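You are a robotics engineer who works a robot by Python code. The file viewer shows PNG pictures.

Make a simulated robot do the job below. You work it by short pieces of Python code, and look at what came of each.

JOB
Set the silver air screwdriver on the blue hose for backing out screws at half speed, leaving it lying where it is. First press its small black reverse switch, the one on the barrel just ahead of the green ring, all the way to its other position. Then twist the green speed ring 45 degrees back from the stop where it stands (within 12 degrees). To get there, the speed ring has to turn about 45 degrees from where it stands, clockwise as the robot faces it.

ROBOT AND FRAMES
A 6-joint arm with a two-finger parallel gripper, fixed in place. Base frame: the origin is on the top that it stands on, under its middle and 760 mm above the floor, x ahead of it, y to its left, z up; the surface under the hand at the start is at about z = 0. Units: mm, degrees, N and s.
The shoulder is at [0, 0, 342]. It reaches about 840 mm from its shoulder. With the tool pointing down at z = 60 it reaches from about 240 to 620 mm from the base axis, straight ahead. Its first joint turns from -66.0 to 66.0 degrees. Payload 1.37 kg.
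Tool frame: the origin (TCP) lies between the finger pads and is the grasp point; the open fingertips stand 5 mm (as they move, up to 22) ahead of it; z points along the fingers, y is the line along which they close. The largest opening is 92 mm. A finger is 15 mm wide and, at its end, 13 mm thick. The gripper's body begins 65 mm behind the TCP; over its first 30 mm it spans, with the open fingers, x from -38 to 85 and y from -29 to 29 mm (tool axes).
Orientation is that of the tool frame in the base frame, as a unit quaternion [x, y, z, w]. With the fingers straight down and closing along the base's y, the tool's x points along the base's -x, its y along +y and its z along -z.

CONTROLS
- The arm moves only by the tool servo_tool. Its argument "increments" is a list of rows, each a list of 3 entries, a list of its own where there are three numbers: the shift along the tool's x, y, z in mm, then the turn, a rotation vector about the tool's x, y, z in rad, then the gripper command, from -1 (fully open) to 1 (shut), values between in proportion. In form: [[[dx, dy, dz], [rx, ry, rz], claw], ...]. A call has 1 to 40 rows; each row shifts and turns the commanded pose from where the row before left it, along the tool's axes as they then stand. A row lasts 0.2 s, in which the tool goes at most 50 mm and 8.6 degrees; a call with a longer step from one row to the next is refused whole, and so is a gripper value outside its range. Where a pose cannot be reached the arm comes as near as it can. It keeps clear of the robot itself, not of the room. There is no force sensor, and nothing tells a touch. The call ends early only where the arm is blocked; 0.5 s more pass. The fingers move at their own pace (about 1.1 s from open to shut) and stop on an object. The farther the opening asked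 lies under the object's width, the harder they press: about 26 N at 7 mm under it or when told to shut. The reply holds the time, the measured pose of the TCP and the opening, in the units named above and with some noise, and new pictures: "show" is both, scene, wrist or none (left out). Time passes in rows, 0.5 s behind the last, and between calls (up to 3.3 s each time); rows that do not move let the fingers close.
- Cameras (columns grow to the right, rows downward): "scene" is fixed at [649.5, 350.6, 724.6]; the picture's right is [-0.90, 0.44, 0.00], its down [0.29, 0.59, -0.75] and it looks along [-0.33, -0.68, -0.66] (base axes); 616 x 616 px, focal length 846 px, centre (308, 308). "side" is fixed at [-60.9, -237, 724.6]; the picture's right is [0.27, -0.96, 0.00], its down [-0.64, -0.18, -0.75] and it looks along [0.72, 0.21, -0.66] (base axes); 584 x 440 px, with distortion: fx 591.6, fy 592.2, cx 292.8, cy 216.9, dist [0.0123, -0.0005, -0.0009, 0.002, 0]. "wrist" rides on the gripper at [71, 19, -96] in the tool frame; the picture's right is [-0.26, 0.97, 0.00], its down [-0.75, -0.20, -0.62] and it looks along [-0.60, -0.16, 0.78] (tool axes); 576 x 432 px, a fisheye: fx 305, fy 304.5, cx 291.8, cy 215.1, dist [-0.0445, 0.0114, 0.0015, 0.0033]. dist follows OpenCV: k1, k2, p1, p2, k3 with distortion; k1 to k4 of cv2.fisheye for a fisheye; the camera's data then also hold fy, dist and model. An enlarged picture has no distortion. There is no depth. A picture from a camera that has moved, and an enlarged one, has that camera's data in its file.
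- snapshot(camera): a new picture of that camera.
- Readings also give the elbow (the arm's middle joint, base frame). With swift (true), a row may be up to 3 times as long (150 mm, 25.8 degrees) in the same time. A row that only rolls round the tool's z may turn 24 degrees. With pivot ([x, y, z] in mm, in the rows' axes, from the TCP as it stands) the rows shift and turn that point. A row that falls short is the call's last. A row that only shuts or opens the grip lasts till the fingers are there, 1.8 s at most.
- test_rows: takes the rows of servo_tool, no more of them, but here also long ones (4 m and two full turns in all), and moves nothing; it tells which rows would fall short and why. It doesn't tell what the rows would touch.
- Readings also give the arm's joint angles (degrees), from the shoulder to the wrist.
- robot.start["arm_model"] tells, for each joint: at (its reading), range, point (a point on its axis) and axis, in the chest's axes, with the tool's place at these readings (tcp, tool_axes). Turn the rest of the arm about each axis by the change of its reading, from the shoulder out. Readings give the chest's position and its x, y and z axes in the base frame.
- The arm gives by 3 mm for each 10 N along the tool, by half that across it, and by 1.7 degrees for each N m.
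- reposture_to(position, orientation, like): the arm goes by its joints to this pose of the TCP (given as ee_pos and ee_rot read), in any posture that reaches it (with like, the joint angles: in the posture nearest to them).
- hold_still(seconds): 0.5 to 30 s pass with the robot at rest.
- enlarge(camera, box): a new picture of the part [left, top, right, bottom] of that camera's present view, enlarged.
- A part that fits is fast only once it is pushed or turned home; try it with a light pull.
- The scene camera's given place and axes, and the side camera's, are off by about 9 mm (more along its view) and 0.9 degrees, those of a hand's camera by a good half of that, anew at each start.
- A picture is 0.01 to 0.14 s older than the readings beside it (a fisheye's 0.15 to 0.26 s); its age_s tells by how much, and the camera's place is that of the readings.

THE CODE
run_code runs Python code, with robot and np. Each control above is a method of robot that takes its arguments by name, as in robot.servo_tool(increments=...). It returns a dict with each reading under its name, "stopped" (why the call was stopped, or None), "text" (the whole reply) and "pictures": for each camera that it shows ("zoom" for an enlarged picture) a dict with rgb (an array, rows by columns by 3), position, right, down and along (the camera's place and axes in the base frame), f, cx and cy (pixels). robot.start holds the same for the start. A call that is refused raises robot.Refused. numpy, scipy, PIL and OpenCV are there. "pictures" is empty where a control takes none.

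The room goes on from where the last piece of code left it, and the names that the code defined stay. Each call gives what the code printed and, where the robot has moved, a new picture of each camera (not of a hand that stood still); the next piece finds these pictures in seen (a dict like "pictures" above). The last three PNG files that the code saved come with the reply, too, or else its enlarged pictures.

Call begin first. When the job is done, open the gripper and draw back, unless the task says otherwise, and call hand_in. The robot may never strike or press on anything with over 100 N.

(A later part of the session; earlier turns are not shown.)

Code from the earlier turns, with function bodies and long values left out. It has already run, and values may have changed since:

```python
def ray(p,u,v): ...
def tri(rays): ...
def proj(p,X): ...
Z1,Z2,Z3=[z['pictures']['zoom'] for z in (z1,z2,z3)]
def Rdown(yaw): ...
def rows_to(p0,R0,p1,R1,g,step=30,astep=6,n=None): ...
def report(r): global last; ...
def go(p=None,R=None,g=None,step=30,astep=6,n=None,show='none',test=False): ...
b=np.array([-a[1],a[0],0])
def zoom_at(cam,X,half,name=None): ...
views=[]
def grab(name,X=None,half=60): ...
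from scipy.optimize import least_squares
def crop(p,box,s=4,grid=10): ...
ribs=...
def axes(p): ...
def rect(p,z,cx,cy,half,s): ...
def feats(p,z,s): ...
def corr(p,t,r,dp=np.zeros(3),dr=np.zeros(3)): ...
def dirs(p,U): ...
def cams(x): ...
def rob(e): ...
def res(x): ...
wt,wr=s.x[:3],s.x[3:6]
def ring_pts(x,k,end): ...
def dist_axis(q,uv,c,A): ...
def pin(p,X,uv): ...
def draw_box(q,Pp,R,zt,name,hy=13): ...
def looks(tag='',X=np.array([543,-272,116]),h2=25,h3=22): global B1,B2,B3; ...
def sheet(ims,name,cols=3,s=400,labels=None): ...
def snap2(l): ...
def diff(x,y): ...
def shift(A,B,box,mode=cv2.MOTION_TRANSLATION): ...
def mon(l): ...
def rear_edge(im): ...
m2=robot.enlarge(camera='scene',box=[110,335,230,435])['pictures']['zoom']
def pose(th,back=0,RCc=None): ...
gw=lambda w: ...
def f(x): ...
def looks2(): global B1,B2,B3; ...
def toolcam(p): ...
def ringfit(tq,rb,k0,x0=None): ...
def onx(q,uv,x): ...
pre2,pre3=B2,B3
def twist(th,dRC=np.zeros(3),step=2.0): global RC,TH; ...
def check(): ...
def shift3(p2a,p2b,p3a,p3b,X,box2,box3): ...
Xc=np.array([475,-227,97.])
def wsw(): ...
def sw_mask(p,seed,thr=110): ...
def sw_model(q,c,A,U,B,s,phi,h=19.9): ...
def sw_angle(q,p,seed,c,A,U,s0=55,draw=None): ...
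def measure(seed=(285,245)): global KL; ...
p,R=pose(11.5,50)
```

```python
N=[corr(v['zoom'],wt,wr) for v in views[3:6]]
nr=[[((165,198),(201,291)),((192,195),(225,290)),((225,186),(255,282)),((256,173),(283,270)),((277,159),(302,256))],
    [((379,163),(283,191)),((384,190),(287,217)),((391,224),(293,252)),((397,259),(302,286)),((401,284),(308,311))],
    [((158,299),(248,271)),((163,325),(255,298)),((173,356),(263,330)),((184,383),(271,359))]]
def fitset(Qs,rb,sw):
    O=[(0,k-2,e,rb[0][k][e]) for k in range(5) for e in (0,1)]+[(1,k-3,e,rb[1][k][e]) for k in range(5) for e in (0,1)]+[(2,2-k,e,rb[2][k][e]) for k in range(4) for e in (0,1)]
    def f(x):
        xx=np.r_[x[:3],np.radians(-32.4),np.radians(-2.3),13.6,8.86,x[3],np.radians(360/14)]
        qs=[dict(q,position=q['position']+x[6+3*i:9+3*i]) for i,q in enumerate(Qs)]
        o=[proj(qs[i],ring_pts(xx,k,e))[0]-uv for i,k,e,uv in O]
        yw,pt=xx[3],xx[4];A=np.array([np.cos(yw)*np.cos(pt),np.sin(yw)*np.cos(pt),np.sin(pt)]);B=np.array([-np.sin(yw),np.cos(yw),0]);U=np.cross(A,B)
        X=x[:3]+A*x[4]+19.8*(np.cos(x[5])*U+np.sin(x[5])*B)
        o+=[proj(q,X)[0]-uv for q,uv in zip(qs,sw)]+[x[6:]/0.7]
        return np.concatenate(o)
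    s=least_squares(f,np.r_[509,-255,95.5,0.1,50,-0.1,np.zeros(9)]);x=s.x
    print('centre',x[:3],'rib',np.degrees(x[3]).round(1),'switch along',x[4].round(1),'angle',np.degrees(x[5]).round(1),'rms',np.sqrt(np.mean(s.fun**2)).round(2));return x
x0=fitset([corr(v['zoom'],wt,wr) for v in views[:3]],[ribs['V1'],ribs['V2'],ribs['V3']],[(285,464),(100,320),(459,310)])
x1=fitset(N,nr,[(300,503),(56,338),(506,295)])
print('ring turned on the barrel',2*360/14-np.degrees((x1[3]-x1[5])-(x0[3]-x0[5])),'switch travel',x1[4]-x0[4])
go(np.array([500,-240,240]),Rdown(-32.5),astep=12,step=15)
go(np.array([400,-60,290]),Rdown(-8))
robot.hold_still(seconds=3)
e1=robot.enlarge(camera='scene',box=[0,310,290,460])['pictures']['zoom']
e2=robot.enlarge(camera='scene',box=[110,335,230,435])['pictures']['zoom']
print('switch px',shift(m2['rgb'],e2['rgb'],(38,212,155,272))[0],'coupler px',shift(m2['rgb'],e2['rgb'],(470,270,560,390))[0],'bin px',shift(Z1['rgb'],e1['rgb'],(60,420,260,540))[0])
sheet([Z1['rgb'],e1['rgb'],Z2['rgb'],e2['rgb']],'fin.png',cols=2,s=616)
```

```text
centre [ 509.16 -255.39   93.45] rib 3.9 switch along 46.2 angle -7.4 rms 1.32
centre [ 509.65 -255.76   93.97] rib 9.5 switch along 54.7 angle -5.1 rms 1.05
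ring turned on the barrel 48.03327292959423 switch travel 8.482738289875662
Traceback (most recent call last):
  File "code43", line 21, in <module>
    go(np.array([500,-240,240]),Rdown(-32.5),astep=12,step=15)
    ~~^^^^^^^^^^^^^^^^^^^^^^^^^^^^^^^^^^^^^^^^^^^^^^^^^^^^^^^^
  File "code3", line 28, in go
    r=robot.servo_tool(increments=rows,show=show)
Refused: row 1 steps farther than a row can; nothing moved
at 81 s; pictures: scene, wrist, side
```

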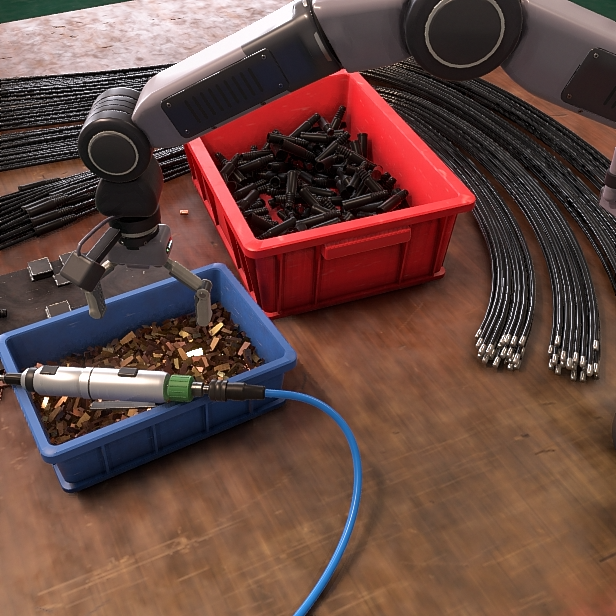

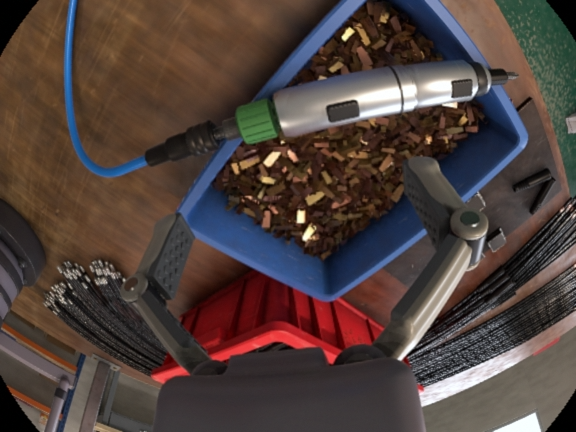

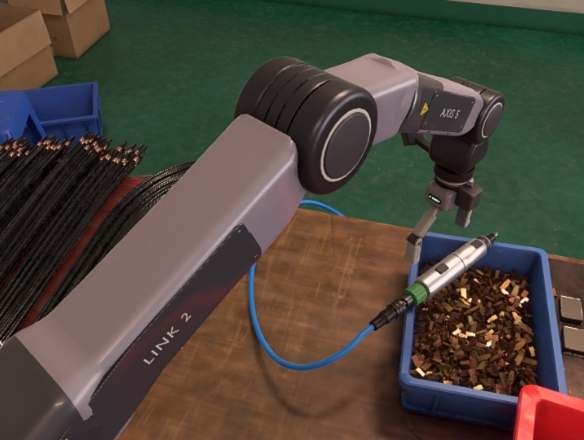

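```python
go(np.array([500,-240,240]),Rdown(-32.5),astep=7,step=15)
go(np.array([400,-60,290]),Rdown(-8))
robot.hold_still(seconds=3)
e1=robot.enlarge(camera='scene',box=[0,310,290,460])['pictures']['zoom']
e2=robot.enlarge(camera='scene',box=[110,335,230,435])['pictures']['zoom']
print('switch px',shift(m2['rgb'],e2['rgb'],(38,212,155,272))[0],'coupler px',shift(m2['rgb'],e2['rgb'],(470,270,560,390))[0],'bin px',shift(Z1['rgb'],e1['rgb'],(60,420,260,540))[0])
sheet([Z1['rgb'],e1['rgb'],Z2['rgb'],e2['rgb']],'fin.png',cols=2,s=616)
```

```text
t 83.8 pos [ 499.5 -238.1  241.3] err [-0.5  1.9  1.3] rot err [-0.08  0.14 -0.13] w 91.7 stopped None J [25.6, 50.2, 0.0, 69.6, 0.1, 60.3, 7.0]
t 85.9 pos [399.4 -59.7 290.7] err [-0.6  0.3  0.7] rot err [-0.21  0.24 -0.15] w 91.7 stopped None J [8.4, 24.8, 0.0, 108.3, -0.3, 47.1, -0.1]
switch px [-3.37  1.46] coupler px [-2.07  0.23] bin px [-0.09  0.04]
at 89 s; pictures: scene, wrist, side, fin.png
```

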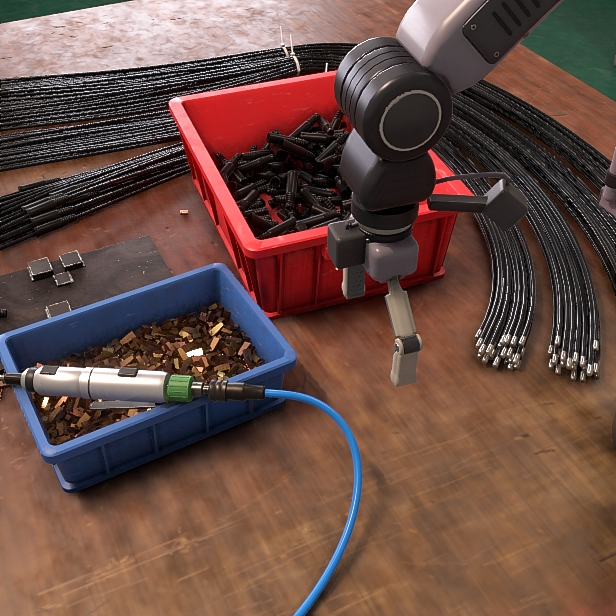

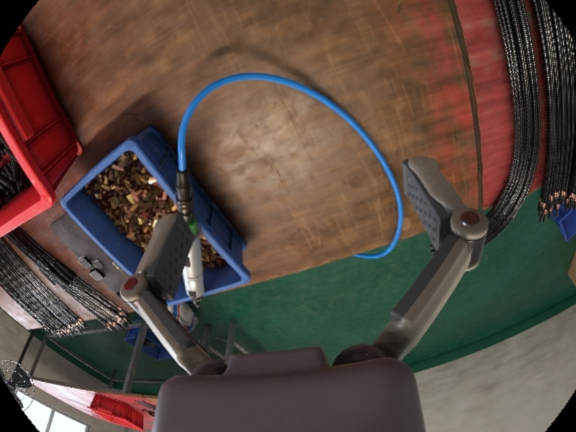

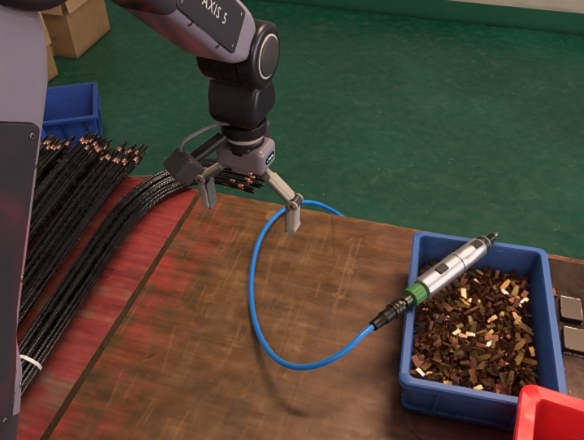

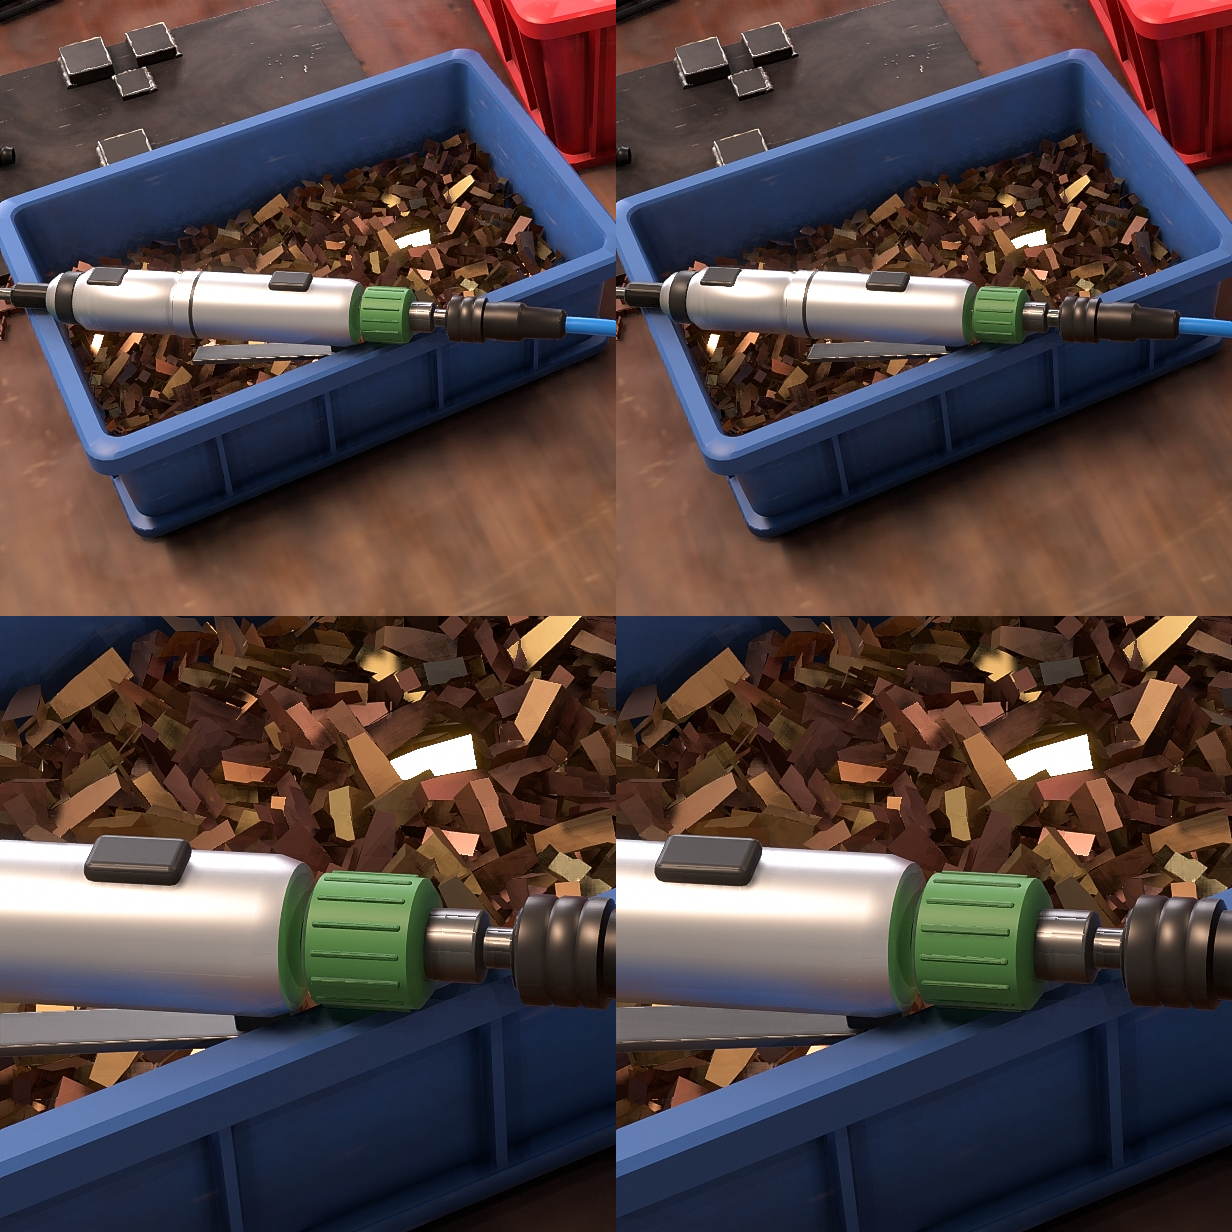

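Request:
hand_in()

```text
Handed in.
```

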